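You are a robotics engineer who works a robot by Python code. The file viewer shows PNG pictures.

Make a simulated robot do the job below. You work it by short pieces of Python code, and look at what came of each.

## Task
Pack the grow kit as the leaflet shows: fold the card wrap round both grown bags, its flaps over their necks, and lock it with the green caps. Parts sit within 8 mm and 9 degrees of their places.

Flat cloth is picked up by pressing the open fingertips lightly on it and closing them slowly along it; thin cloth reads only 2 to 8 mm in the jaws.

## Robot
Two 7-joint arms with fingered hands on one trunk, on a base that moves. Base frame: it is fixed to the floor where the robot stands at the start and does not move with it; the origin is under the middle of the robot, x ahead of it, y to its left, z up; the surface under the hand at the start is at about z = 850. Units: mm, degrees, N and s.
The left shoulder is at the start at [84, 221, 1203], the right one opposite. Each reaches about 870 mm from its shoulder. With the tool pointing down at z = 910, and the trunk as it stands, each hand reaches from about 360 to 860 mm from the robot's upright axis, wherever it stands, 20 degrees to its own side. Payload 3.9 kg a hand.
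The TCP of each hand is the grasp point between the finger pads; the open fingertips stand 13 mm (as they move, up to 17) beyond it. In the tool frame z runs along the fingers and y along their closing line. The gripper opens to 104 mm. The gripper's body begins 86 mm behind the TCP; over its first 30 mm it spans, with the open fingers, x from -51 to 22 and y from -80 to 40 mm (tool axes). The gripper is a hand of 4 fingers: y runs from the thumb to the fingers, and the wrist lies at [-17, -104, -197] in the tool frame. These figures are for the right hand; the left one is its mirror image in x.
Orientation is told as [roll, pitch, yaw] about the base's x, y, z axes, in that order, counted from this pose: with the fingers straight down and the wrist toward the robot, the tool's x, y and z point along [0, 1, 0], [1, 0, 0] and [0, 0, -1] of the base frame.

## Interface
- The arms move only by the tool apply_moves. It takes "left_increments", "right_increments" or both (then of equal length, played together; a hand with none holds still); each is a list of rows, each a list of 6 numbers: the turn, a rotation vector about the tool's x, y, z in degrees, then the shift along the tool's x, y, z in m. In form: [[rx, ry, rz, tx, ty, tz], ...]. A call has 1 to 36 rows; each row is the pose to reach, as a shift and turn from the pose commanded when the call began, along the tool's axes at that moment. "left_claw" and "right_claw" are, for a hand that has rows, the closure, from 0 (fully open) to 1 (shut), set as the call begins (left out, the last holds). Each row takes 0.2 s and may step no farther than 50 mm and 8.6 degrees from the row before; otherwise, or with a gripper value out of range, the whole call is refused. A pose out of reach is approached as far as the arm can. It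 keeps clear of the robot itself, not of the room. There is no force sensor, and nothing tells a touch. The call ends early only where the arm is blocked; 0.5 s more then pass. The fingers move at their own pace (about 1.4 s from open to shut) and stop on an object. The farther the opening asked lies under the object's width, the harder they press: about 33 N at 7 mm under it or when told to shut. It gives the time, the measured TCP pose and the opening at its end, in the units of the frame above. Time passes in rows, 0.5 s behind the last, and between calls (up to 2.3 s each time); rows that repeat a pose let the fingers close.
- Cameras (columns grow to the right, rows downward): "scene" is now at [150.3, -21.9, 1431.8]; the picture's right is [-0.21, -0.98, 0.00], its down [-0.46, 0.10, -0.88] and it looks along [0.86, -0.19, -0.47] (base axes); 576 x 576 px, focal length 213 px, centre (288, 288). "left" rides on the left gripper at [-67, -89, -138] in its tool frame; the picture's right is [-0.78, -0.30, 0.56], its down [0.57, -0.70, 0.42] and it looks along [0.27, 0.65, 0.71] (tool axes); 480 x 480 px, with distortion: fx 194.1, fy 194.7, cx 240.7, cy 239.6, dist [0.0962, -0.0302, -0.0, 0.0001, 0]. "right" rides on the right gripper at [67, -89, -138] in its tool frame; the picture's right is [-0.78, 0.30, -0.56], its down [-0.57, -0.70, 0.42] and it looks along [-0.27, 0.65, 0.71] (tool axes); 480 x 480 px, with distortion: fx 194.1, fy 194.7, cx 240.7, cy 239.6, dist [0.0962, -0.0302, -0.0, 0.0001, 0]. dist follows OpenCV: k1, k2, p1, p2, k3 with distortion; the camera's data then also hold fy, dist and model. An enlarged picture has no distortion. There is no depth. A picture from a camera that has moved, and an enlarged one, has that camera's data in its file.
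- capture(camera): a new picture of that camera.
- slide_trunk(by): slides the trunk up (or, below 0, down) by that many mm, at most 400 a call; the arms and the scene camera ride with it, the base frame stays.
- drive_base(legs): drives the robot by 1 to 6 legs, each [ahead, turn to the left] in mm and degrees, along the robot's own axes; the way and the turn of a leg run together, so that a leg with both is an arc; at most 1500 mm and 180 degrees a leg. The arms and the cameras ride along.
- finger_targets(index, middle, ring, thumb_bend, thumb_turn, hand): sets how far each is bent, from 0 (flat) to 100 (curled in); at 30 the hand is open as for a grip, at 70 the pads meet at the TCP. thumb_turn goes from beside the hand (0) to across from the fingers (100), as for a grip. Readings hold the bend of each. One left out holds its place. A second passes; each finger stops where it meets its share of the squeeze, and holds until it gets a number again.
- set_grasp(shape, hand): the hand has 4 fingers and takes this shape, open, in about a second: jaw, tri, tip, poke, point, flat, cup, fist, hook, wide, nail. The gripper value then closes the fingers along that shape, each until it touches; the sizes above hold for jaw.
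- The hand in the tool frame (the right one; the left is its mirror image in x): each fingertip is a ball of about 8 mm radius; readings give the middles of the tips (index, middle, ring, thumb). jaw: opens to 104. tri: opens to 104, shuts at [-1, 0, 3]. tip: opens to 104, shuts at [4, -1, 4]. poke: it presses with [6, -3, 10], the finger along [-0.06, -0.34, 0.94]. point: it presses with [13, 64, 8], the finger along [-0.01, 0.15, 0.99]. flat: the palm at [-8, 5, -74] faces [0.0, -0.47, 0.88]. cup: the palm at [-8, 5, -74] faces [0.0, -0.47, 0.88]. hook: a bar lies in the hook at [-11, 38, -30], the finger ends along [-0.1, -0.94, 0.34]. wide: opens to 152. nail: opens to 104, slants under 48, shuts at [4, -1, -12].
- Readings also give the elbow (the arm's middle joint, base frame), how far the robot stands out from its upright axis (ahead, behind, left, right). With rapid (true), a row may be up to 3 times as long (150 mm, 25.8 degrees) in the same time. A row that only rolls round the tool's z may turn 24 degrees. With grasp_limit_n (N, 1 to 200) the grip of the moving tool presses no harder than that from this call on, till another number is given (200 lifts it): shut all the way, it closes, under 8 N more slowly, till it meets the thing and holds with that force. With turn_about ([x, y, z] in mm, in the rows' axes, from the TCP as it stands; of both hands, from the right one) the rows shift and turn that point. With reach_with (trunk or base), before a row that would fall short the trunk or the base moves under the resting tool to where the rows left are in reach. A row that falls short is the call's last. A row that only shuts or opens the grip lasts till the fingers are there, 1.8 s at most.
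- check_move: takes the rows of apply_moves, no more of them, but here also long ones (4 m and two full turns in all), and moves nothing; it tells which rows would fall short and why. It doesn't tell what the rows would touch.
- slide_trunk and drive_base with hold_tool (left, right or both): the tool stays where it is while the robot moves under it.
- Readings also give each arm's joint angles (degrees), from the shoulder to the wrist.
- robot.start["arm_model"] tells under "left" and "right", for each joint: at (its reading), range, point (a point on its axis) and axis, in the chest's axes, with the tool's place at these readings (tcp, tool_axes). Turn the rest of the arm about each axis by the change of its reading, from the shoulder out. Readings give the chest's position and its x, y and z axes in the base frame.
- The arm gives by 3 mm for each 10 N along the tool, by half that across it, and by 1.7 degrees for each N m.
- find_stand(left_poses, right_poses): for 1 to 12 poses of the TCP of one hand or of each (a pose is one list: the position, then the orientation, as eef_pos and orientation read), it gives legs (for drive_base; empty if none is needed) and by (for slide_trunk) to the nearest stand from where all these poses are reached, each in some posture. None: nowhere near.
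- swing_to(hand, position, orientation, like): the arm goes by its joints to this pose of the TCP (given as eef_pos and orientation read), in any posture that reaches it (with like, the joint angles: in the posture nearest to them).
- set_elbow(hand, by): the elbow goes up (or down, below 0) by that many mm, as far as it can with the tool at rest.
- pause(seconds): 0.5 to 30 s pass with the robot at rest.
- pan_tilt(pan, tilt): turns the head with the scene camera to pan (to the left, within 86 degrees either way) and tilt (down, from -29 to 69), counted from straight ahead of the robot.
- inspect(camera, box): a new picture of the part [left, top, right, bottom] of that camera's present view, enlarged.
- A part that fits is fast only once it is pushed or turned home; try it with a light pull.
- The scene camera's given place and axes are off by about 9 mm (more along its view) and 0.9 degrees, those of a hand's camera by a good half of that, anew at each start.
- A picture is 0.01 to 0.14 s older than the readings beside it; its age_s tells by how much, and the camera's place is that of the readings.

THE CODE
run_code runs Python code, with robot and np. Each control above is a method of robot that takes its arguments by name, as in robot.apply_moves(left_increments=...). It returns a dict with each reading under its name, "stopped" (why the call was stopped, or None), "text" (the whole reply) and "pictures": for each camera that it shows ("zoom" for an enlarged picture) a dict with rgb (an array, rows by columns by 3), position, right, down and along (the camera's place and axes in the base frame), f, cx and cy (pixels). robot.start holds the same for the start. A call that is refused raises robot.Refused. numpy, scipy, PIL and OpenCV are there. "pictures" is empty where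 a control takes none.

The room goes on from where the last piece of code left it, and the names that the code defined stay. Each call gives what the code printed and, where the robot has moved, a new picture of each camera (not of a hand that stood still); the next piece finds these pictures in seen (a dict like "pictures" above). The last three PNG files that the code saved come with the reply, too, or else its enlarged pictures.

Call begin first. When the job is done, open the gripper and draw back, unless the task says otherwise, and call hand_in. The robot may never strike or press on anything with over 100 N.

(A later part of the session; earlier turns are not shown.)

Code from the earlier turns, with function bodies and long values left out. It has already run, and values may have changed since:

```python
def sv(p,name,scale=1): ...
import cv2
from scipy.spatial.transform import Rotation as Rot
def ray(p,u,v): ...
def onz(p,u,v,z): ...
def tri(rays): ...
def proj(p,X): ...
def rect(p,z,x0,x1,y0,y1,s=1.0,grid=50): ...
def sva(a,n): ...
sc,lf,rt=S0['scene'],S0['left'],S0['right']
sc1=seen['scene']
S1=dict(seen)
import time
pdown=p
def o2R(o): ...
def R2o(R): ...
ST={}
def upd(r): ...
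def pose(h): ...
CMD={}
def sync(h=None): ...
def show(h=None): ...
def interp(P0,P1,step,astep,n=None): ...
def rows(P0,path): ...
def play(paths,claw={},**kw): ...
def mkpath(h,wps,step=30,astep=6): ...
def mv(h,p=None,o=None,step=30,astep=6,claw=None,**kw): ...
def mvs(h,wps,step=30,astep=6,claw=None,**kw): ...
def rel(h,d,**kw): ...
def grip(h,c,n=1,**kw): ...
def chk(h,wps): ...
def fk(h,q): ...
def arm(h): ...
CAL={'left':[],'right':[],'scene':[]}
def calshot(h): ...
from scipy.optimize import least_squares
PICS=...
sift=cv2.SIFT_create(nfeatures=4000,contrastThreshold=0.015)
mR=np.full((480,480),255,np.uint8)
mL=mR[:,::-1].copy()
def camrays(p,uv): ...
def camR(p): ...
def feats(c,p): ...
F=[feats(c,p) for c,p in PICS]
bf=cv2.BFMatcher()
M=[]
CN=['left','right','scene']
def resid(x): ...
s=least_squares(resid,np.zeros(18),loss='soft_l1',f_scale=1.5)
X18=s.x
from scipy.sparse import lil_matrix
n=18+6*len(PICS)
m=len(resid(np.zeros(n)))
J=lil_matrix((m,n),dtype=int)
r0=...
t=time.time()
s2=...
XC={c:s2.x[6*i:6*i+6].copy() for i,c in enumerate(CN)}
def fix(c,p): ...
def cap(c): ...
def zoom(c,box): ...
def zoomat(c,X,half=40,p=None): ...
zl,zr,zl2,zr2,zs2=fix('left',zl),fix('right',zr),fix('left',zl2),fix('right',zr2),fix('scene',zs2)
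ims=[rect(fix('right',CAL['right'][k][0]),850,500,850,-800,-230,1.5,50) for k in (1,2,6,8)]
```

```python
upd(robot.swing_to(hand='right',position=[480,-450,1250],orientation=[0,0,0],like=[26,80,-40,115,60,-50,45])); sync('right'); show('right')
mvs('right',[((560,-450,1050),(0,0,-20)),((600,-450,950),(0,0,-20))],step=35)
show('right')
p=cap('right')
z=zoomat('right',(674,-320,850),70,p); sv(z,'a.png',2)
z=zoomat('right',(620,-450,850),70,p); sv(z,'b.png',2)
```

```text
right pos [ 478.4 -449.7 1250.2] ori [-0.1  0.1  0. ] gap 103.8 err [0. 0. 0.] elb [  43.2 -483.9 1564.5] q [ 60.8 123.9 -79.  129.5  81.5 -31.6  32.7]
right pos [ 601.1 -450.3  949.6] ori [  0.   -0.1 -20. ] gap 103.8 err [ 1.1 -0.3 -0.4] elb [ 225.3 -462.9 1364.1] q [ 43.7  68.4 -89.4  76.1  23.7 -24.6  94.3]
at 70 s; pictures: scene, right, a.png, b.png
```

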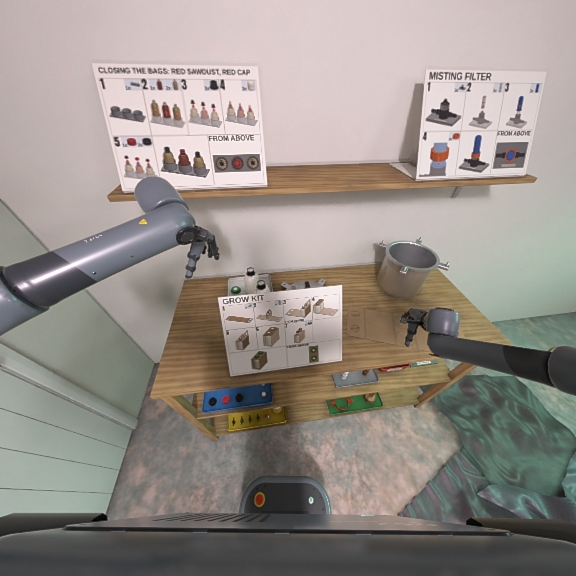

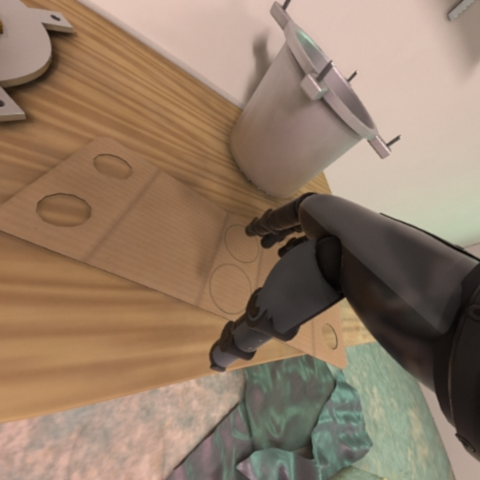

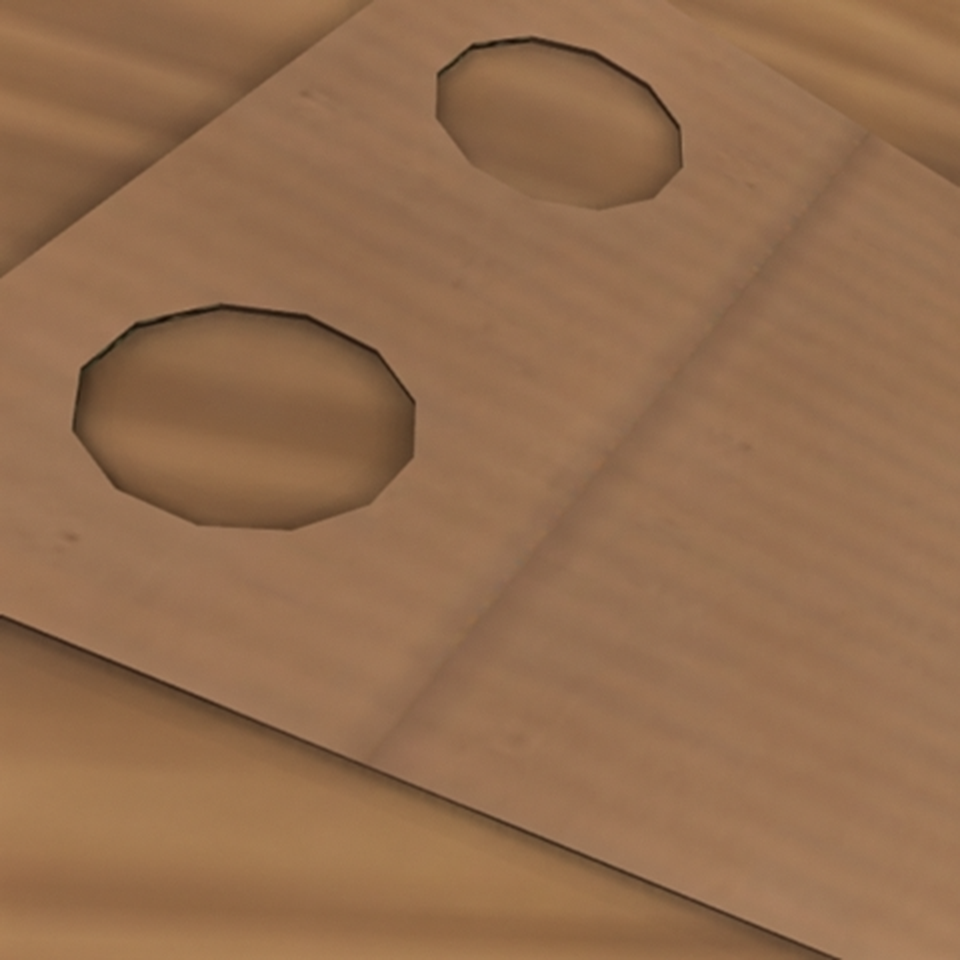

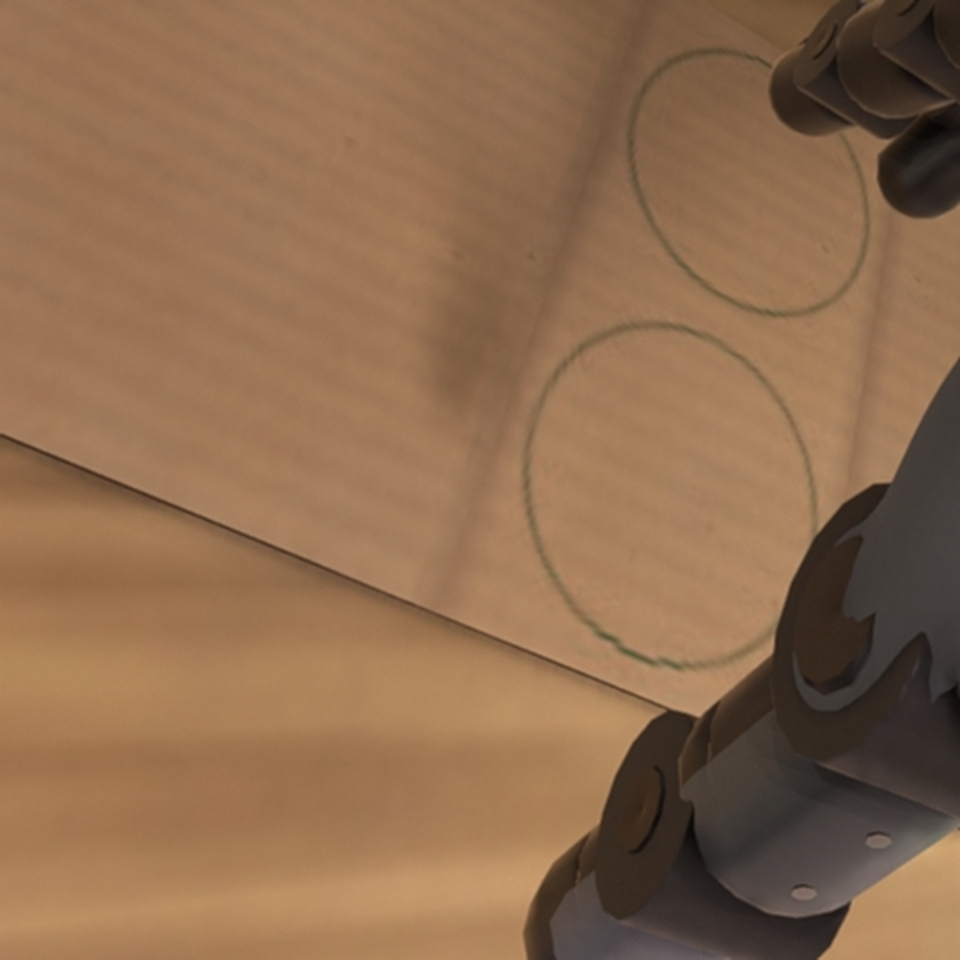

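```python
pw=p
mv('right',(500,-380,1200),(0,0,0),step=40)
FT={}
ims=[]
upd(robot.pan_tilt(pan=-45,tilt=45))
for shp in ['tip','tri','nail','jaw']:
    upd(robot.set_grasp(shape=shp,hand='right'))
    for c in (0,0.4,0.6,0.8,0.9,1.0):
        grip('right',c,n=1,grasp_limit_n=10)
        FT[shp,c]=(ST['right_finger_gap'],ST['right_fingertips'],ST['right_bend']); print(shp,c,*FT[shp,c])
        if c==0.8 and shp!='jaw': ims.append(zoomat('scene',pose('right')[0]+[-30,0,60],60)['rgb'])
    grip('right',0)
for shp in ['poke','point','hook','flat']:
    upd(robot.set_grasp(shape=shp,hand='right')); print(shp,ST['right_fingertips'],ST['right_bend'])
    if shp=='poke': ims.append(zoomat('scene',pose('right')[0]+[-30,0,60],60)['rgb'])
upd(robot.set_grasp(shape='jaw',hand='right'))
sva(np.vstack([np.hstack(ims[:2]),np.hstack(ims[2:])]).astype(np.uint8),'a.png')
```

```text
tip 0 98.2 [[12.3, 58.5, 3.0], [-11.6, -4.2, -45.6], [-29.6, -6.6, -53.9], [0.7, -59.9, 0.9]] [32.0, 93.0, 95.0, 30.0, 98.0]
tip 0.4 65.3 [[9.2, 37.9, 4.3], [-10.7, -3.4, -45.8], [-29.6, -6.6, -53.9], [0.3, -40.0, 3.6]] [46.0, 93.0, 95.0, 44.0, 100.0]
tip 0.6 41.9 [[8.9, 27.1, 4.1], [-11.4, -4.3, -45.5], [-29.6, -6.6, -53.9], [0.3, -30.3, 2.8]] [55.0, 93.0, 95.0, 54.0, 100.0]
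tip 0.8 20.4 [[7.9, 15.3, 4.5], [-11.4, -4.3, -45.5], [-29.6, -6.6, -53.9], [0.0, -18.6, 3.0]] [63.0, 93.0, 95.0, 62.0, 100.0]
tip 0.9 10.8 [[7.3, 11.3, 4.2], [-10.6, -4.0, -47.2], [-30.4, -6.4, -54.8], [-0.9, -11.8, 2.5]] [68.0, 94.0, 96.0, 66.0, 100.0]
tip 1.0 0.1 [[7.0, 4.9, 3.4], [-10.6, -4.0, -47.2], [-30.4, -6.4, -54.8], [0.5, -5.8, 2.8]] [70.0, 94.0, 96.0, 70.0, 100.0]
tri 0 102.8 [[12.3, 57.6, 2.8], [-11.7, 60.6, 4.3], [-29.6, -6.7, -54.2], [0.2, -60.6, 1.0]] [30.0, 30.0, 95.0, 30.0, 98.0]
tri 0.4 60.8 [[10.1, 39.0, 4.9], [-11.2, 39.6, 4.4], [-29.6, -6.7, -54.2], [-0.6, -40.3, 1.9]] [46.0, 46.0, 95.0, 47.0, 99.0]
tri 0.6 41.2 [[9.1, 27.5, 3.7], [-11.5, 26.6, 4.0], [-29.4, -8.1, -53.8], [0.9, -27.9, 2.8]] [54.0, 55.0, 95.0, 54.0, 100.0]
tri 0.8 21.6 [[8.1, 17.9, 4.2], [-10.7, 17.7, 4.0], [-30.7, -7.1, -54.4], [-0.2, -18.4, 2.7]] [62.0, 62.0, 95.0, 61.0, 100.0]
tri 0.9 12.0 [[8.1, 10.6, 3.2], [-11.3, 11.0, 3.1], [-30.0, -7.5, -55.6], [1.4, -11.4, 1.0]] [68.0, 69.0, 96.0, 64.0, 100.0]
tri 1.0 0.0 [[7.3, 4.4, 4.5], [-10.8, 2.0, 3.2], [-30.4, -6.9, -56.6], [0.2, -5.9, 1.8]] [70.0, 71.0, 96.0, 70.0, 100.0]
nail 0 99.5 [[11.7, 58.1, 2.6], [-11.5, -2.9, -45.1], [-30.1, -6.5, -53.6], [-0.3, -59.8, 0.7]] [32.0, 93.0, 95.0, 34.0, 97.0]
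nail 0.4 65.2 [[10.3, 32.8, -1.5], [-10.5, -2.9, -48.1], [-30.0, -6.7, -56.2], [0.2, -35.0, -0.9]] [54.0, 94.0, 96.0, 44.0, 100.0]
nail 0.6 42.2 [[9.7, 28.5, -11.8], [-11.3, -4.6, -46.5], [-30.4, -7.4, -53.3], [0.1, -29.2, -13.3]] [64.0, 93.0, 95.0, 42.0, 100.0]
nail 0.8 20.5 [[9.5, 15.4, -13.5], [-11.2, -3.7, -47.2], [-30.0, -6.2, -54.5], [0.4, -18.9, -13.7]] [73.0, 93.0, 95.0, 50.0, 100.0]
nail 0.9 10.4 [[8.1, 10.3, -12.6], [-11.0, -2.8, -47.2], [-30.0, -6.2, -54.5], [0.7, -13.3, -14.1]] [75.0, 94.0, 96.0, 50.0, 100.0]
nail 1.0 0.2 [[7.1, 3.2, -12.5], [-10.9, -3.0, -48.6], [-29.8, -7.5, -55.6], [-0.1, -7.3, -13.7]] [76.0, 94.0, 96.0, 56.0, 100.0]
jaw 0 103.3 [[12.7, 59.8, 3.4], [-11.9, 59.1, 3.7], [-34.8, 59.9, 1.3], [0.0, -60.6, 1.0]] [30.0, 30.0, 30.0, 29.0, 98.0]
jaw 0.4 63.1 [[10.4, 39.2, 3.7], [-10.8, 38.3, 3.3], [-32.6, 39.1, 0.3], [0.7, -40.4, 3.0]] [46.0, 46.0, 46.0, 46.0, 99.0]
jaw 0.6 41.4 [[8.9, 28.9, 3.7], [-11.8, 27.4, 3.8], [-32.4, 29.9, -0.1], [-0.1, -29.6, 3.4]] [54.0, 54.0, 54.0, 54.0, 100.0]
jaw 0.8 19.5 [[7.9, 18.0, 4.1], [-10.8, 17.9, 3.6], [-31.3, 19.3, -0.1], [-0.2, -19.2, 2.8]] [61.0, 62.0, 62.0, 62.0, 100.0]
jaw 0.9 11.5 [[7.6, 11.7, 2.6], [-11.6, 12.7, 3.7], [-31.2, 13.2, 0.6], [0.1, -13.1, 3.5]] [67.0, 67.0, 66.0, 66.0, 100.0]
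jaw 1.0 0.0 [[7.7, 5.1, 3.7], [-10.8, 4.6, 4.1], [-29.2, 4.3, 1.2], [0.2, -5.9, 1.5]] [71.0, 71.0, 71.0, 70.0, 100.0]
poke [[6.0, -5.3, 0.9], [-11.6, -3.2, -43.5], [-30.2, -6.6, -50.6], [17.4, 1.8, -33.5]] [73.0, 92.0, 92.0, 100.0, 85.0]
point [[11.7, 59.8, 2.5], [-10.1, -7.3, -49.4], [-29.8, -9.6, -57.8], [21.3, 31.9, -26.1]] [28.0, 96.0, 98.0, 94.0, 82.0]
hook [[10.2, 33.8, -14.7], [-11.0, 38.7, -8.5], [-32.9, 35.2, -12.7], [49.1, 47.4, -43.0]] [58.0, 51.0, 54.0, 77.0, 13.0]
flat [[16.3, 94.3, -23.1], [-11.7, 100.7, -15.0], [-38.1, 92.3, -19.2], [40.6, 55.7, -46.3]] [2.0, 4.0, 5.0, 34.0, 2.0]
at 134 s; pictures: scene, right, a.png
```

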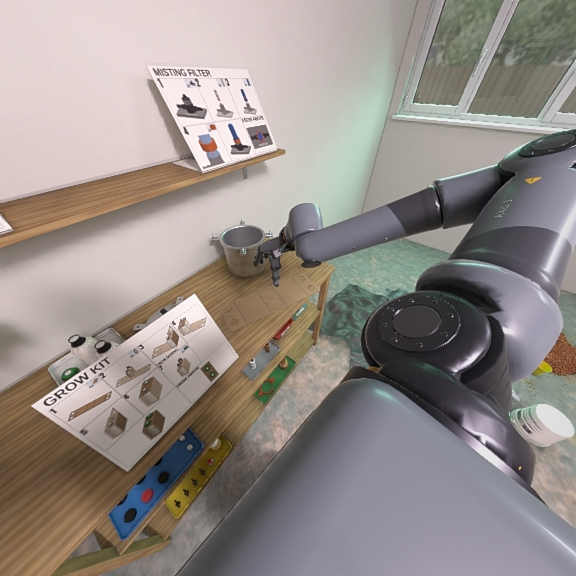

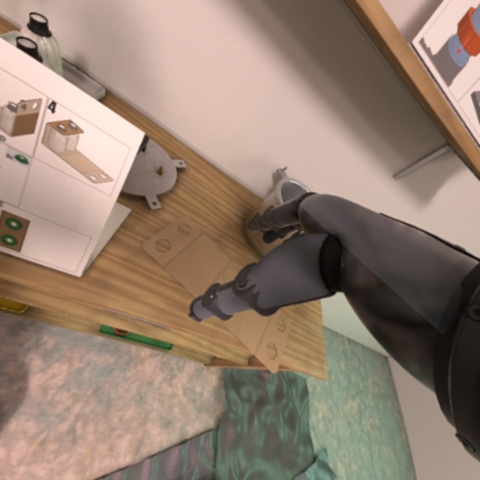

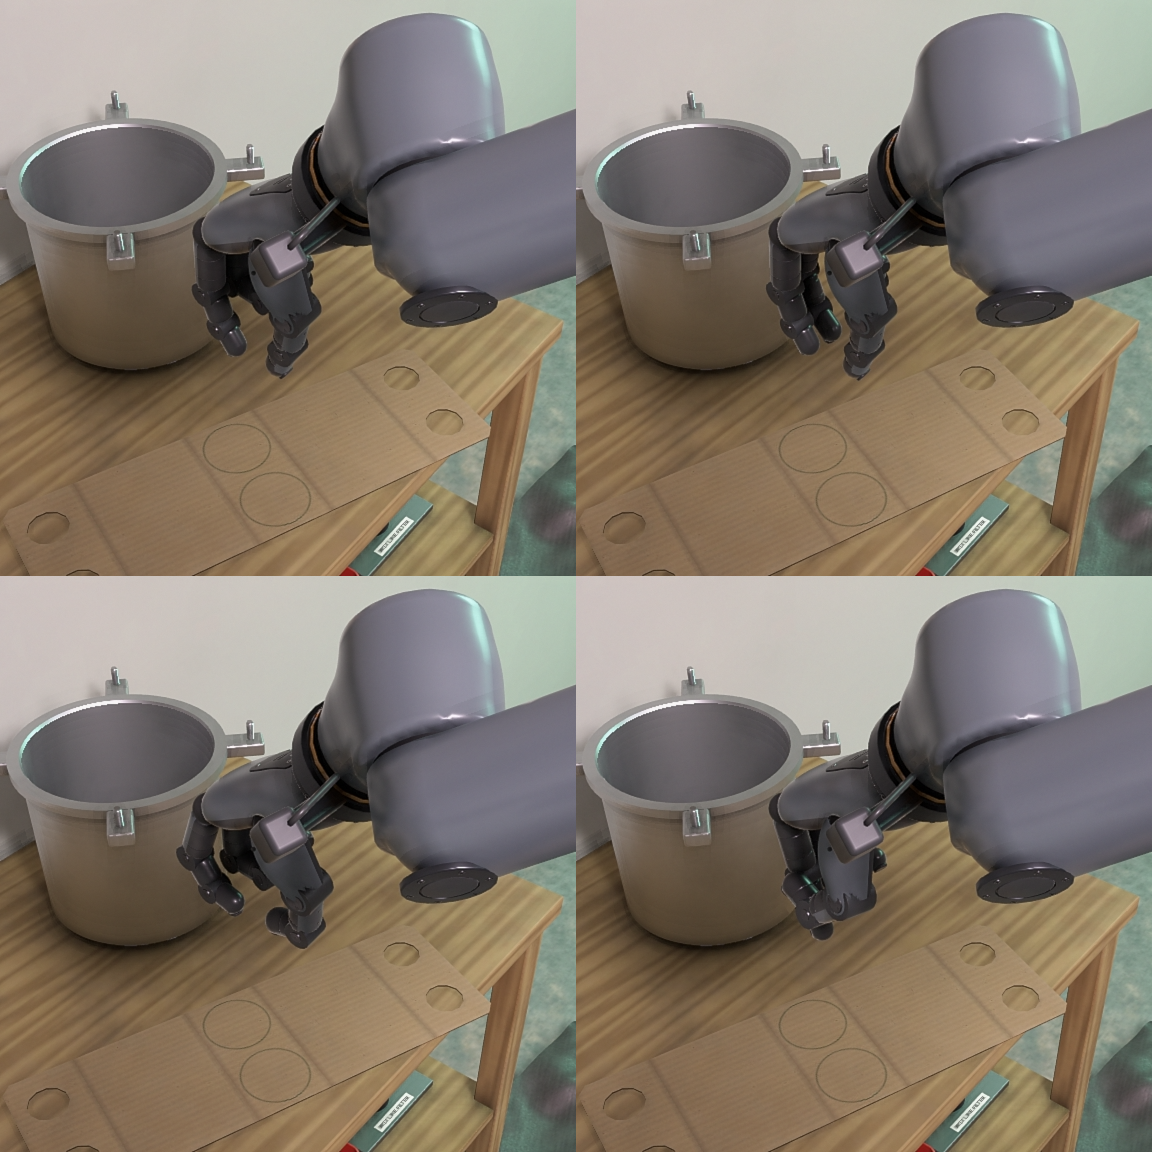

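```python
upd(robot.pause(seconds=1)); print(ST['right_fingertips'],ST['right_bend'])
L=[fix('left',p) for p,_ in CAL['left']]; Rr=[fix('right',p) for p,_ in CAL['right']]
upd(robot.pan_tilt(pan=0,tilt=45)); s=cap('scene')
S1f=fix('scene',S1['scene']); scf=fix('scene',sc); sc1f=fix('scene',sc1)
print('shelf L front',tri([ray(s,109,199),ray(sc1f,163,251),ray(L[5],540-480,688-480)]))
print('shelf R front',tri([ray(s,536,179),ray(scf,453,187)]))
print('TL',tri([ray(zl2,412/2,905/2),ray(zs2,103/1.6,372/1.6),ray(scf,138,322),ray(L[7],313,280)]))
print('TR',tri([ray(zs2,827/1.6,342/1.6),ray(scf,305,292),ray(fix('right',rt),203,176),ray(fix('right',S1['right']),157,247)]))
print('bench corners',onz(L[6],1252-960,886-480,850),onz(L[5],730-480,755-480,850),onz(s,511,348,850),onz(s,151,398,850))
print('room corner floor',onz(L[2],1128-960,393,0),onz(L[6],1118-960,835-480,0),onz(L[6],1168-960,885-480,0))
print('crate',onz(Rr[6],1215-960,400,300),onz(Rr[6],1210-960,475,300),onz(Rr[6],1220-960,405,0))
print('floor bags',onz(Rr[6],1095-960,455,50))
print('cooker',[onz(Rr[1],u,v,850) for u,v in [(664-480,155),(690-480,197),(720-480,206),(745-480,195)]])
print('lid lug',onz(Rr[6],1050-960,100,860))
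print('leaflet foot',onz(Rr[5],558-480,221,850),onz(Rr[5],528-480,320,850),onz(L[2],1256-960,302,850),onz(L[2],1332-960,377,850))
sva(rect(Rr[6],0,-1200,900,-2200,300,0.4,200),'a.png')
```

```text
[[11.8, 58.8, 2.6], [-10.8, 59.8, 3.8], [-34.6, 59.5, -0.6], [-0.5, -59.6, 0.6]] [30.0, 30.0, 30.0, 32.0, 98.0]
shelf L front (array([ 739.5,  509.5, 1376.4]), [0.8875357042227843, 1.4783001875308721, 1.1625314121156691])
shelf R front (array([ 956.4, -882. , 1375.8]), [2.154436834263306, 2.1544368342632274])
TL (array([ 605.6,  228.7, 1113.6]), [1.2293143487016895, 1.7064163690472756, 1.1141560256121141, 1.853593154251521])
TR (array([ 672.9, -187.1, 1113.2]), [1.5673830621692981, 1.4072125234344404, 1.774619488157975, 1.7314425920401917])
bench corners [390.6 464.8 850. ] [961.3 542.5 850. ] [ 587.9 -914.2  850. ] [382.7 459.  850. ]
room corner floor [ 906.7 1047.2    0. ] [ 899.6 1066.     0. ] [491.6 957.    0. ]
crate [   97.9 -1123.7   300. ] [ -187.9 -1211.8   300. ] [  -61.8 -1387.3     0. ]
floor bags [-337.3 -736.2   50. ]
cooker [array([ 962.8, -474. ,  850. ]), array([ 865.5, -556.1,  850. ]), array([ 881.1, -647.2,  850. ]), array([ 975.3, -744.1,  850. ])]
lid lug [ 754.7 -213.6  860. ]
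leaflet foot [ 712.4 -178.7  850. ] [ 525.8 -211.4  850. ] [650.6 232.2 850. ] [458.2 205.1 850. ]
at 136 s; pictures: scene, a.png
```

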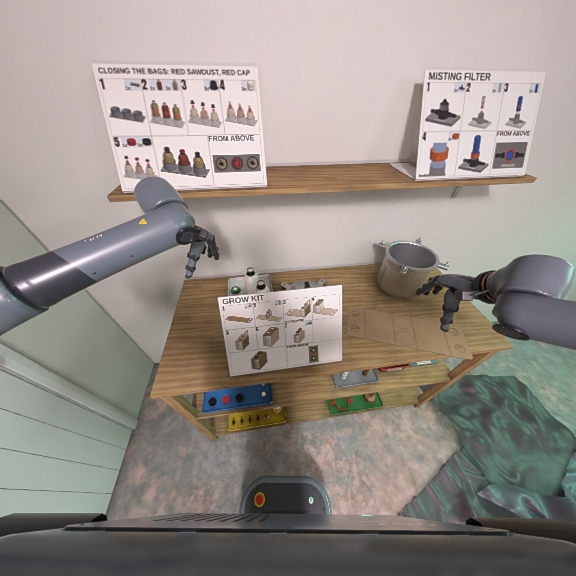

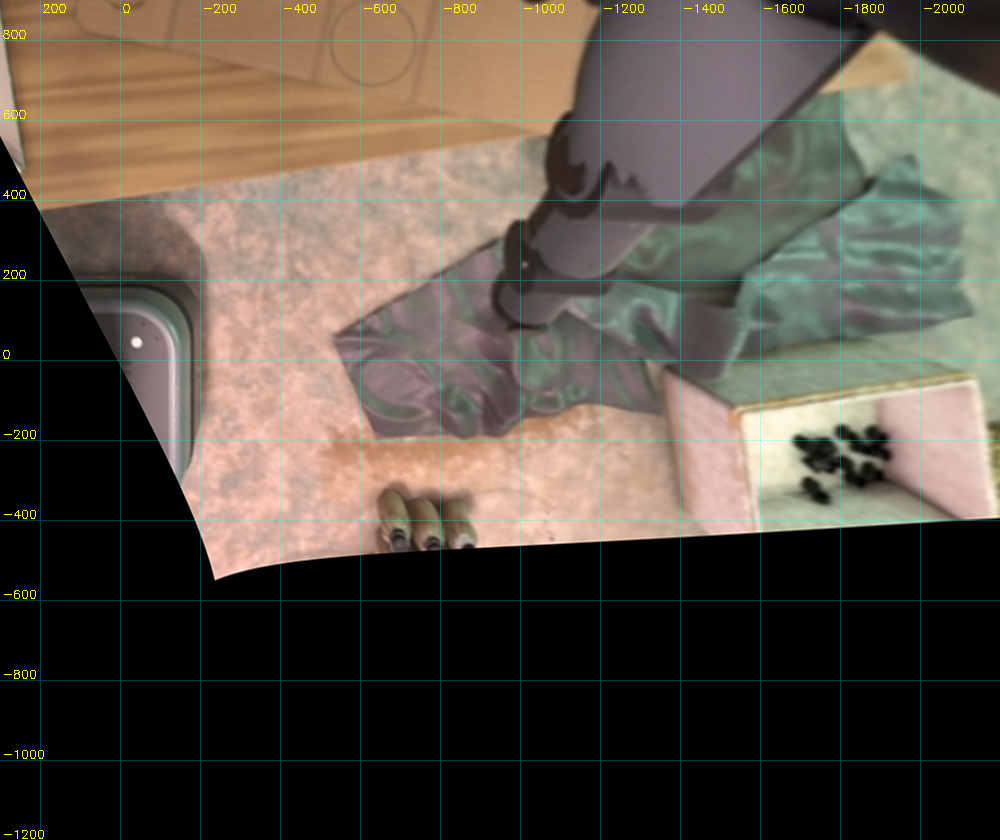

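```python
BH=8.7; E1=np.array([np.cos(np.radians(BH)),np.sin(np.radians(BH)),0]); E2=np.array([-E1[1],E1[0],0]); D0=453.1; EZ=np.array([0,0,1.])
def B(D,S,z=0): return E1*(D+D0)+E2*S+EZ*z
def toB(p): p=np.asarray(p,float); return np.array([p@E1-D0,p@E2,p[2]])
def base(): return np.array(ST['robot x, y, heading'],float)
def Rb(p):
    x,y,h=base(); c,s=np.cos(np.radians(h)),np.sin(np.radians(h)); return np.array([x+c*p[0]-s*p[1],y+s*p[0]+c*p[1],p[2]])
play({'left':mkpath('left',[((450,250,1260),(0,0,-20))],40,8),'right':mkpath('right',[((400,-300,1260),(0,0,20))],40,8)})
show(); print(ST['stands out'])
IT={'nb':(807.6,118.7,985),'fb':(893.7,175.6,985),'nc':(792.5,203.5,867),'fc':(892.4,265,867)}
for k,v in IT.items(): print(k,toB(v))
for yaw in (-10,-25,-40):
    r=robot.find_stand(left_poses=[list(v)+[0,0,yaw] for v in IT.values()]); print(yaw,r['text'])
```

```text
left pos [ 450.1  248.1 1259.9] ori [  0.2   0.  -19.8] gap 103.5 err [ 0.1 -1.9 -0.1] elb [  77.   506.6 1502.8] q [-32.3 101.9  27.7 143.9  70.  -47.2  42.1]
right pos [ 400.5 -300.3 1257.8] ori [ 0.1  0.  20. ] gap 101.6 err [ 0.5 -0.3 -2.2] elb [  33.7 -405.3 1662.9] q [ 21.1 146.6 -51.6 142.2  -8.5   9.5 119.8]
[532.0, 235.0, 580.0, 480.0]
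nb [363.2  -4.8 985. ]
fb [456.9  38.4 985. ]
nc [361.1  81.3 867. ]
fc [469.1 127.  867. ]
-10 legs: [[150.0, 0.0], [0.0, -15.0]]
by: -300.0
-25 legs: [[0.0, 26.6], [167.7, 0.0], [0.0, -86.6]]
by: -200.0
-40 legs: [[0.0, 26.6], [167.7, 0.0], [0.0, -86.6]]
by: -300.0
at 141 s; pictures: scene, right, left
```

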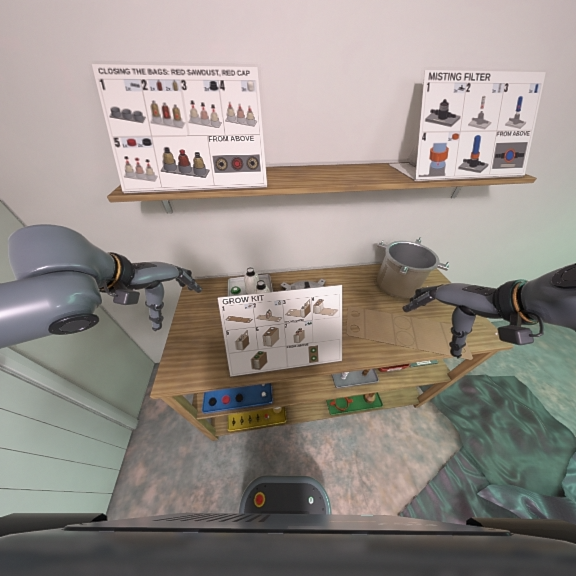

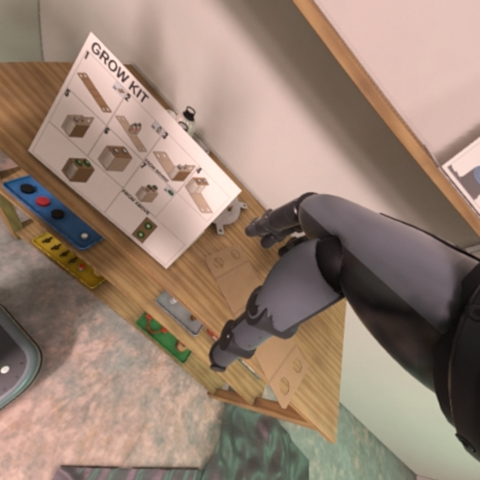

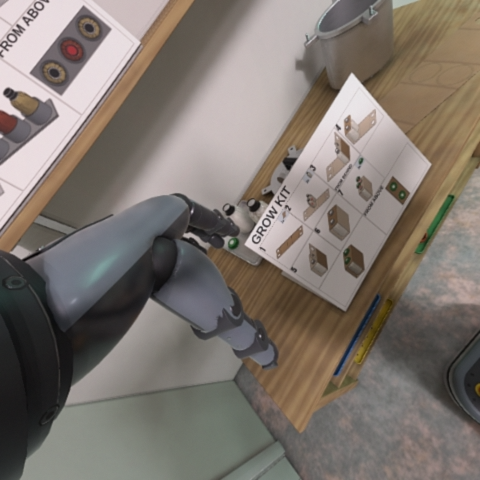

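```python
def wrap180(a): return (a+180)%360-180
def goto(D,S,hrel,back=None):
    x,y,h=base(); t=B(D,S); d=t[:2]-[x,y]; L=np.linalg.norm(d); H=BH+hrel
    a=np.degrees(np.arctan2(d[1],d[0]))
    if back is None: back=abs(wrap180(a+180-h))+abs(wrap180(H-a-180))<abs(wrap180(a-h))+abs(wrap180(H-a))
    if back: a+=180;L=-L
    legs=[[0,wrap180(a-h)],[L,0],[0,wrap180(H-a)]] if abs(L)>3 else [[0,wrap180(H-h)]]
    legs=[[float(u),float(v)] for u,v in legs if abs(u)>1 or abs(v)>0.3]
    r=upd(robot.drive_base(legs=legs)); sync()
    b=base(); print(legs,'-> base',toB([b[0],b[1],0])[:2],b[2]-BH, 'stopped',r['stopped'])
    return r
s=fix('scene',S1['scene'])
for u,v in [(126,175),(140,156),(155,157)]:
    o,d=ray(s,u,v); print(o+d*(222-o[1])/d[1]-np.array([465.6,221.8,1590]))
r=goto(-330,250,-50,back=True)
upd(robot.pan_tilt(pan=45,tilt=45)); show()
```

```text
[-57.4   0.2  26.8]
[-23.    0.2  43.7]
[ 6.5  0.2 40.9]
[[0.0, -107.8254320815899], [-276.7835819977228, 0.0], [0.0, 66.42543208158992]] -> base [-326.   246.8] -49.8 stopped None
left pos [ 588.6  151.8 1259.8] ori [  0.    0.  -61.2] gap 103.5 err [ 0.5  0.1 -0.1] elb [ 475.7  593.1 1504.8] q [-36.3 102.5  32.  143.7  70.7 -46.8  42.1]
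right pos [ 187.2 -226.1 1259.7] ori [  0.   -0.1 -21.4] gap 101.6 err [0.3 0.3 0.1] elb [-152.4  -62.7 1662.3] q [ 21.5 147.2 -51.6 142.3  -8.2   9.9 119.9]
at 152 s; pictures: scene, right, left
```

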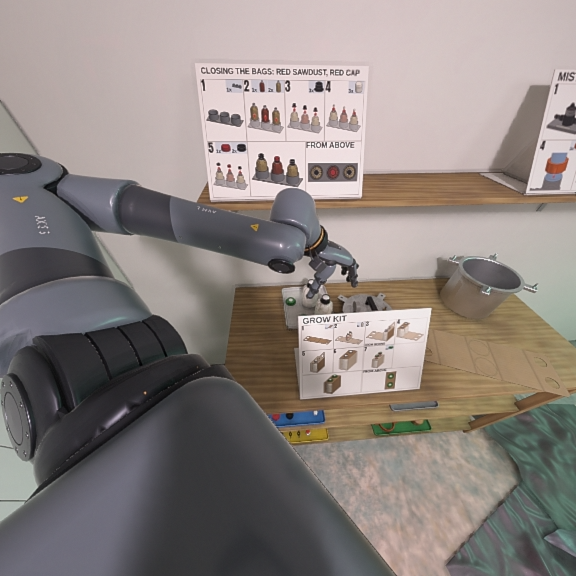

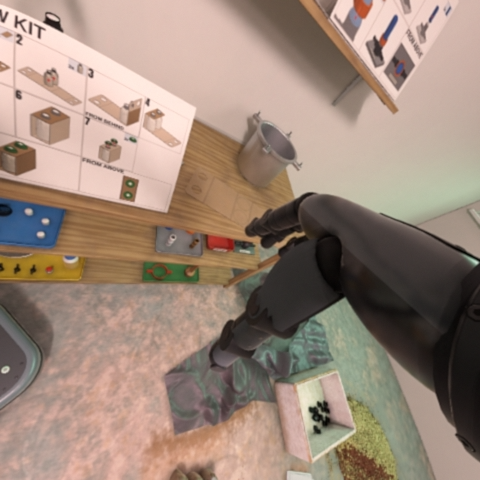

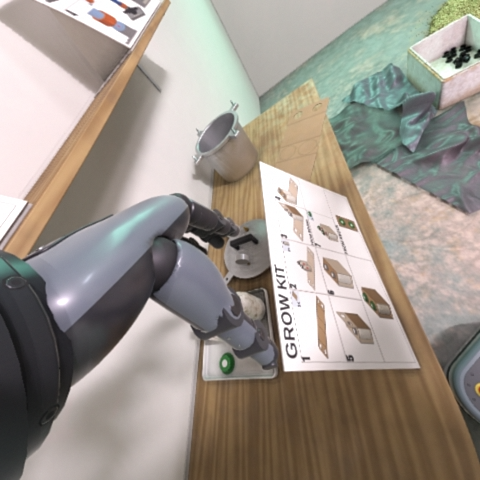

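```python
def oB(yaw,roll=0,pitch=0): return o2R((roll,pitch,BH+yaw))
a_,b_=np.meshgrid(np.linspace(0,1,30),np.linspace(0,1,20))
LEAF=np.stack([35+(182-35)*b_,-289+(135+289)*a_,850+263*b_],-1).reshape(-1,3)
def clear(h):
    pts,t=arm(h); P=[toB(x) for x in (pts[1],pts[3],pts[5])]; p,R=pose(h); sx=1 if h=='right' else -1
    cam=toB(p+R@np.array([67*sx,-89,-138])); palm=toB(p+R@np.array([-10*sx,0,-90]))
    out={}
    for n,(a,b,r) in {'upper':(P[0],P[1],60),'fore':(P[1],P[2],52),'hand':(P[2],palm,50),'cam':(cam,cam+1e-3,25)}.items():
        X=a+(b-a)*np.linspace(0,1,30)[:,None]
        dl=np.min(np.linalg.norm(X[:,None]-LEAF[None],axis=2))-r
        ds=np.min(np.hypot(np.maximum(355-X[:,0],0),np.maximum(1376-X[:,2],0)))-r
        out[n]=(int(dl),int(ds))
    print(h,'TCP(B)',toB(p),'elbow',P[1],'clear leaflet/shelf',out)
upd(robot.slide_trunk(by=-60)); sync()
upd(robot.set_grasp(shape='tri',hand='left'))
W=[(B(190,300,1200),oB(-40)),(B(330,280,1080),oB(-35)),(B(400,200,1010),oB(-30))]
chk('left',W)
for w in W: mv('left',*w,step=35); clear('left')
show('left')
pa=cap('left'); za=zoomat('left',B(415,105,860),65,pa); sv(za,'a.png',2)
```

```text
left hand would fall short: row 1, 2 (row 1: joint 1, 4 at its end (1 is at the shoulder); short by 227.0 mm and 28.0 degrees; another posture of the arm reaches the last pose; with reach_with the robot looks for a place from which the rows are in reach)
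left fingertips at the last pose, as now bent (base frame): [[863.0, 293.0, 1008.0], [872.0, 314.0, 1007.0], [816.0, 356.0, 1061.0], [756.0, 347.0, 1010.0]]
!! short/blocked: ['t: 155.6', 'left hand out of reach, approached as far as the arm can: row 1 (row 1: joint 1, 4 at its end (1 is at the shoulder); short by 21.0 mm and 3.0 degrees)', "left joints allow a turn about the tool's z of: [150.0, 0.0]"]
Traceback (most recent call last):
  File "code22", line 19, in <module>
    for w in W: mv('left',*w,step=35); clear('left')
                ~~^^^^^^^^^^^^^^^^^^^
  File "code10", line 57, in mv
    return play({h:mkpath(h,[(p,o)],step,astep)},{h:claw},**kw)
  File "code10", line 47, in play
    raise RuntimeError('move fell short')
RuntimeError: move fell short
at 156 s; pictures: scene, right, left
```

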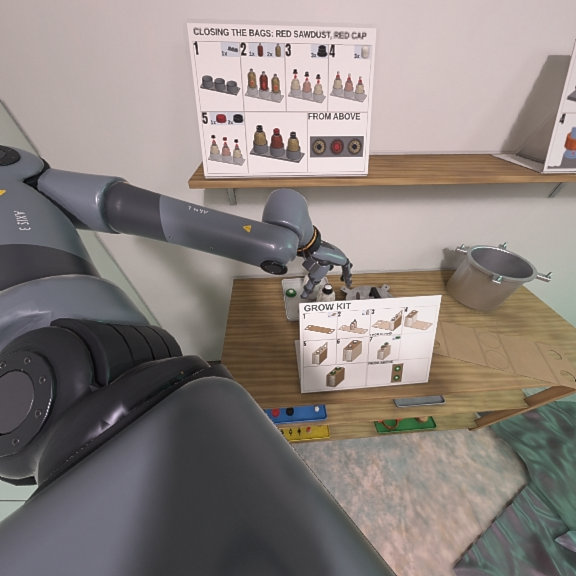

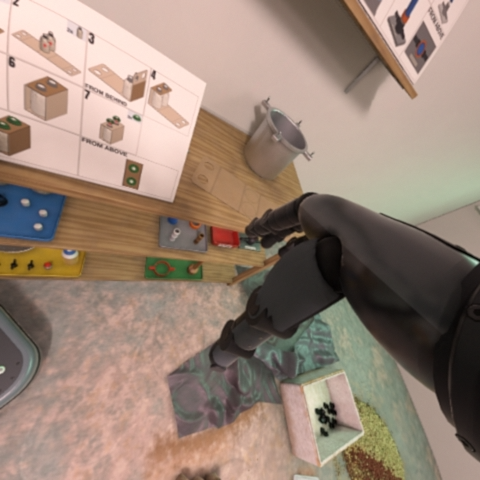

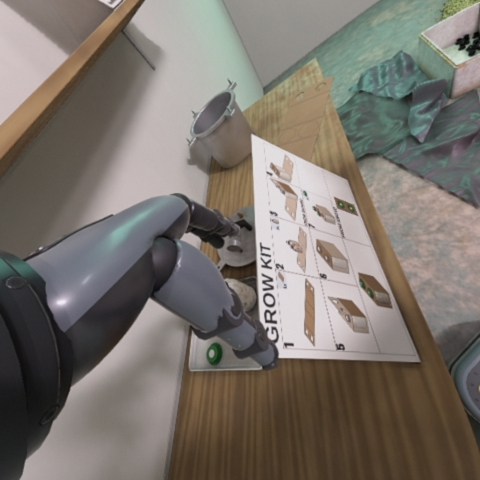

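```python
def ok(h,wps,verbose=True):
    path=mkpath(h,wps,1e9,1e9)
    t=robot.check_move(**{h+'_increments':rows(CMD[h],path)})['text']
    good=t.startswith('every row is in reach')
    if not good and verbose: print(t.split('\n')[0])
    return good
def go(h,wps,step=35,astep=7,cl=True,**kw):
    assert ok(h,wps)
    for w in wps:
        mv(h,*w,step=step,astep=astep,**kw)
        if cl: clear(h)
clear('left');show('left')
W=[(B(270,110,1185),oB(-55)),(B(330,220,1080),oB(-40)),(B(400,200,1010),oB(-30))]
go('left',W)
show('left')
pa=cap('left'); za=zoomat('left',B(415,105,860),65,pa); sv(za,'a.png',2)
```

```text
left TCP(B) [ 154.4   74.4 1199.2] elbow [  92.4  523.  1457.6] clear leaflet/shelf {'upper': (403, 202), 'fore': (239, 173), 'hand': (127, 158), 'cam': (230, 273)}
left pos [ 589.3  165.4 1199.2] ori [  0.1  -0.1 -59.5] gap 103.6 err [0. 0. 0.] elb [ 461.1  599.7 1456.6] q [-61.6 102.1  54.7 144.   69.  -44.6  43.3]
left TCP(B) [ 270.7  109.4 1185.5] elbow [  94.2  527.2 1441.9] clear leaflet/shelf {'upper': (398, 200), 'fore': (229, 78), 'hand': (139, 63), 'cam': (186, 171)}
left TCP(B) [ 330.6  217.6 1081.2] elbow [  61.2  567.9 1375.5] clear leaflet/shelf {'upper': (396, 233), 'fore': (190, 84), 'hand': (138, 86), 'cam': (118, 181)}
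left TCP(B) [ 401.8  197.8 1010. ] elbow [ 104.   518.6 1320.1] clear leaflet/shelf {'upper': (360, 197), 'fore': (158, 114), 'hand': (157, 122), 'cam': (100, 211)}
left pos [ 815.1  324.8 1010. ] ori [  0.1   0.3 -21.4] gap 103.6 err [ 2.1 -1.9  0. ] elb [ 473.5  598.8 1318.1] q [-10.8  80.7 -16.2 103.3  42.4 -39.5  53.6]
at 160 s; pictures: scene, left, a.png
```

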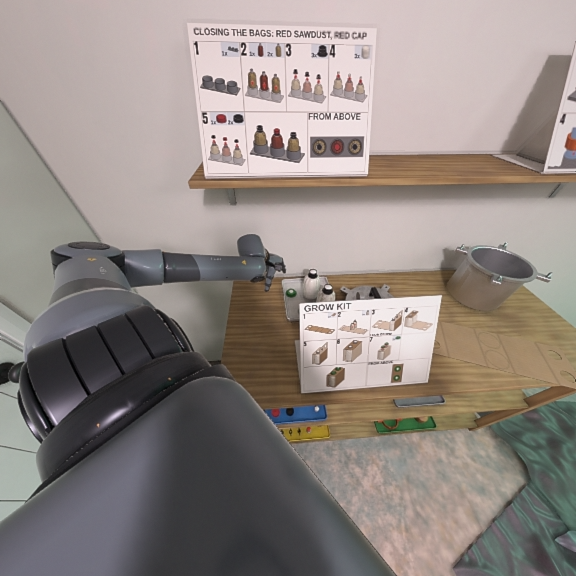

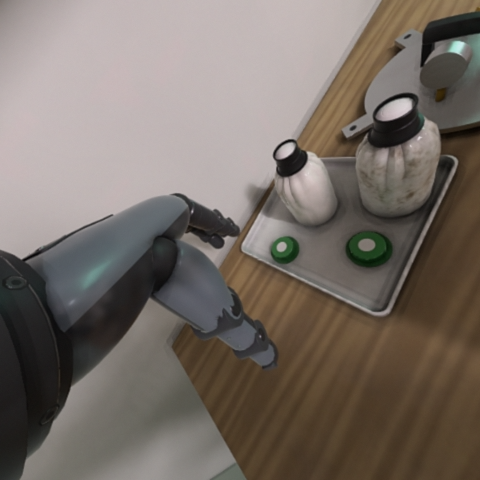

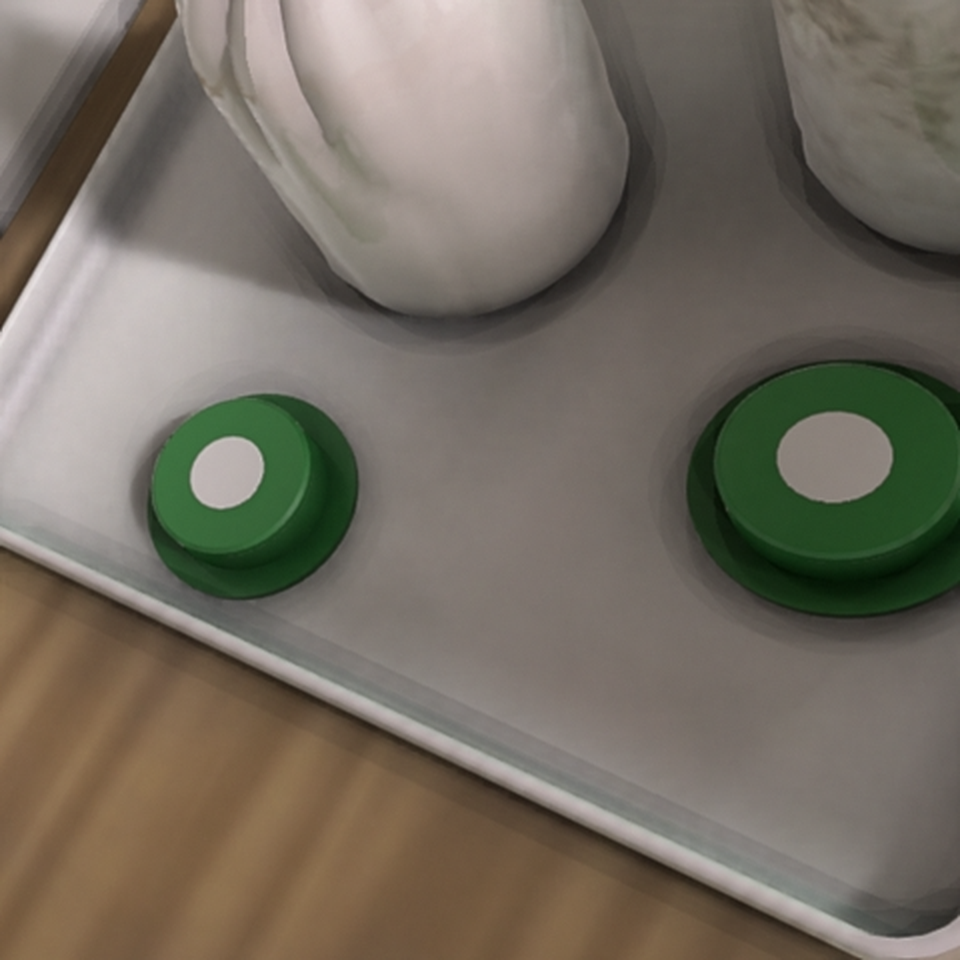

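```python
from scipy import ndimage as ndi
def rays(p,uv): return camrays(p,np.asarray(uv,float))@camR(p).T
def fitcirc(obs,x0,fixz=None,fixr=None):
    Ds=[(p['position'],rays(p,uv)) for p,uv in obs]
    def f(x):
        z=x[2] if fixz is None else fixz; r=x[3] if fixr is None else fixr
        o=[]
        for c,d in Ds:
            X=c+d*((z-c[2])/d[:,2])[:,None]; o.append((np.hypot(X[:,0]-x[0],X[:,1]-x[1])-r)/np.sqrt(len(d))*10)
        return np.concatenate(o+[[(x[2]-z),(x[3]-r)]])
    s=least_squares(f,np.array(x0,float),loss='soft_l1',f_scale=0.3)
    return s.x,float(np.sqrt(np.mean(s.fun**2)))
def capdot(z,X=None):
    im=cv2.GaussianBlur(z['rgb'].astype(np.float32),(0,0),1.0)
    g=(im[...,1]>1.25*im[...,0])&(im[...,1]>1.15*im[...,2])&(im[...,1]>20)
    hole=ndi.binary_fill_holes(g)&~g; lab,n=ndi.label(hole)
    best=None; c0=proj(z,X) if X is not None else np.array(im.shape[:2])/2
    for i in range(1,n+1):
        m=lab==i
        if m.sum()<150: continue
        c=np.array(ndi.center_of_mass(m))[::-1]; d=np.linalg.norm(c-c0)
        if best is None or d<best[0]: best=(d,m)
    if best is None: return None
    return max(cv2.findContours(best[1].astype(np.uint8),cv2.RETR_EXTERNAL,cv2.CHAIN_APPROX_NONE)[0],key=len)[:,0].astype(float)
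def drawc(z,circs,im=None,col=(255,255,0)):
    im=np.ascontiguousarray(z['rgb'].astype(np.uint8)) .copy() if im is None else im
    t=np.linspace(0,2*np.pi,48,endpoint=False)
    for x,y,zz,r in circs:
        for u,v in proj(z,np.c_[x+r*np.cos(t),y+r*np.sin(t),np.full(len(t),zz)]):
            if np.isfinite(u): cv2.circle(im,(int(round(u)),int(round(v))),1,col,-1)
    return im
def tile(ims,nc=3):
    ims=[np.asarray(i,np.uint8) for i in ims]; ims=[cv2.resize(i,ims[0].shape[1::-1]) for i in ims]
    while len(ims)%nc: ims.append(ims[0]*0)
    return np.vstack([np.hstack(ims[i:i+nc]) for i in range(0,len(ims),nc)])
VW={k:[] for k in IT}
def lookall():
    upd(robot.pause(seconds=0.5)); p=cap('left')
    for k,X in IT.items():
        X=np.array(X)+([0,0,-5] if k[1]=='b' else 0)
        u,v=proj(p,X)
        if 30<u<450 and 30<v<450: VW[k].append(zoomat('left',X,40,p))
lookall()
for w in [(B(430,150,1040),oB(-10)),(B(450,215,930),oB(-35)),(B(390,200,930),oB(-45)),(B(400,130,1060),oB(-40))]:
    go('left',[w]); lookall()
CAPS={}
for k in ('nc','fc'):
    obs=[(z,capdot(z,IT[k])) for z in VW[k]]; obs=[o for o in obs if o[1] is not None]
    CAPS[k],e=fitcirc(obs,[*IT[k],9]); print(k,len(obs),CAPS[k],e)
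sva(tile([drawc(z,[CAPS[k],[*CAPS[k][:3],19],[*CAPS[k][:2],CAPS[k][2]-12,26]]) for k in ('nc','fc') for z in VW[k][:4]],4),'a.png')
sva(tile([z['rgb'] for k in ('nb','fb') for z in VW[k]],4),'b.png')
```

```text
left TCP(B) [ 429.7  149.2 1040.8] elbow [ 127.7  464.7 1275.6] clear leaflet/shelf {'upper': (308, 188), 'fore': (144, 88), 'hand': (150, 90), 'cam': (138, 173)}
left TCP(B) [450.8 214.2 927.3] elbow [ 117.1  478.9 1269.9] clear leaflet/shelf {'upper': (318, 200), 'fore': (189, 156), 'hand': (197, 200), 'cam': (156, 285)}
left TCP(B) [390.2 198.1 930. ] elbow [ 108.1  502.5 1291.1] clear leaflet/shelf {'upper': (342, 201), 'fore': (156, 163), 'hand': (157, 200), 'cam': (108, 291)}
left TCP(B) [ 400.7  129.4 1061. ] elbow [ 130.4  489.2 1332.5] clear leaflet/shelf {'upper': (345, 168), 'fore': (168, 67), 'hand': (161, 70), 'cam': (112, 163)}
nc 5 [790.2 201.5 867.3   9.1] 0.4278213235550205
fc 4 [892.1 265.1 866.6   9.1] 0.5684880031875945
at 167 s; pictures: scene, left, a.png, b.png
```

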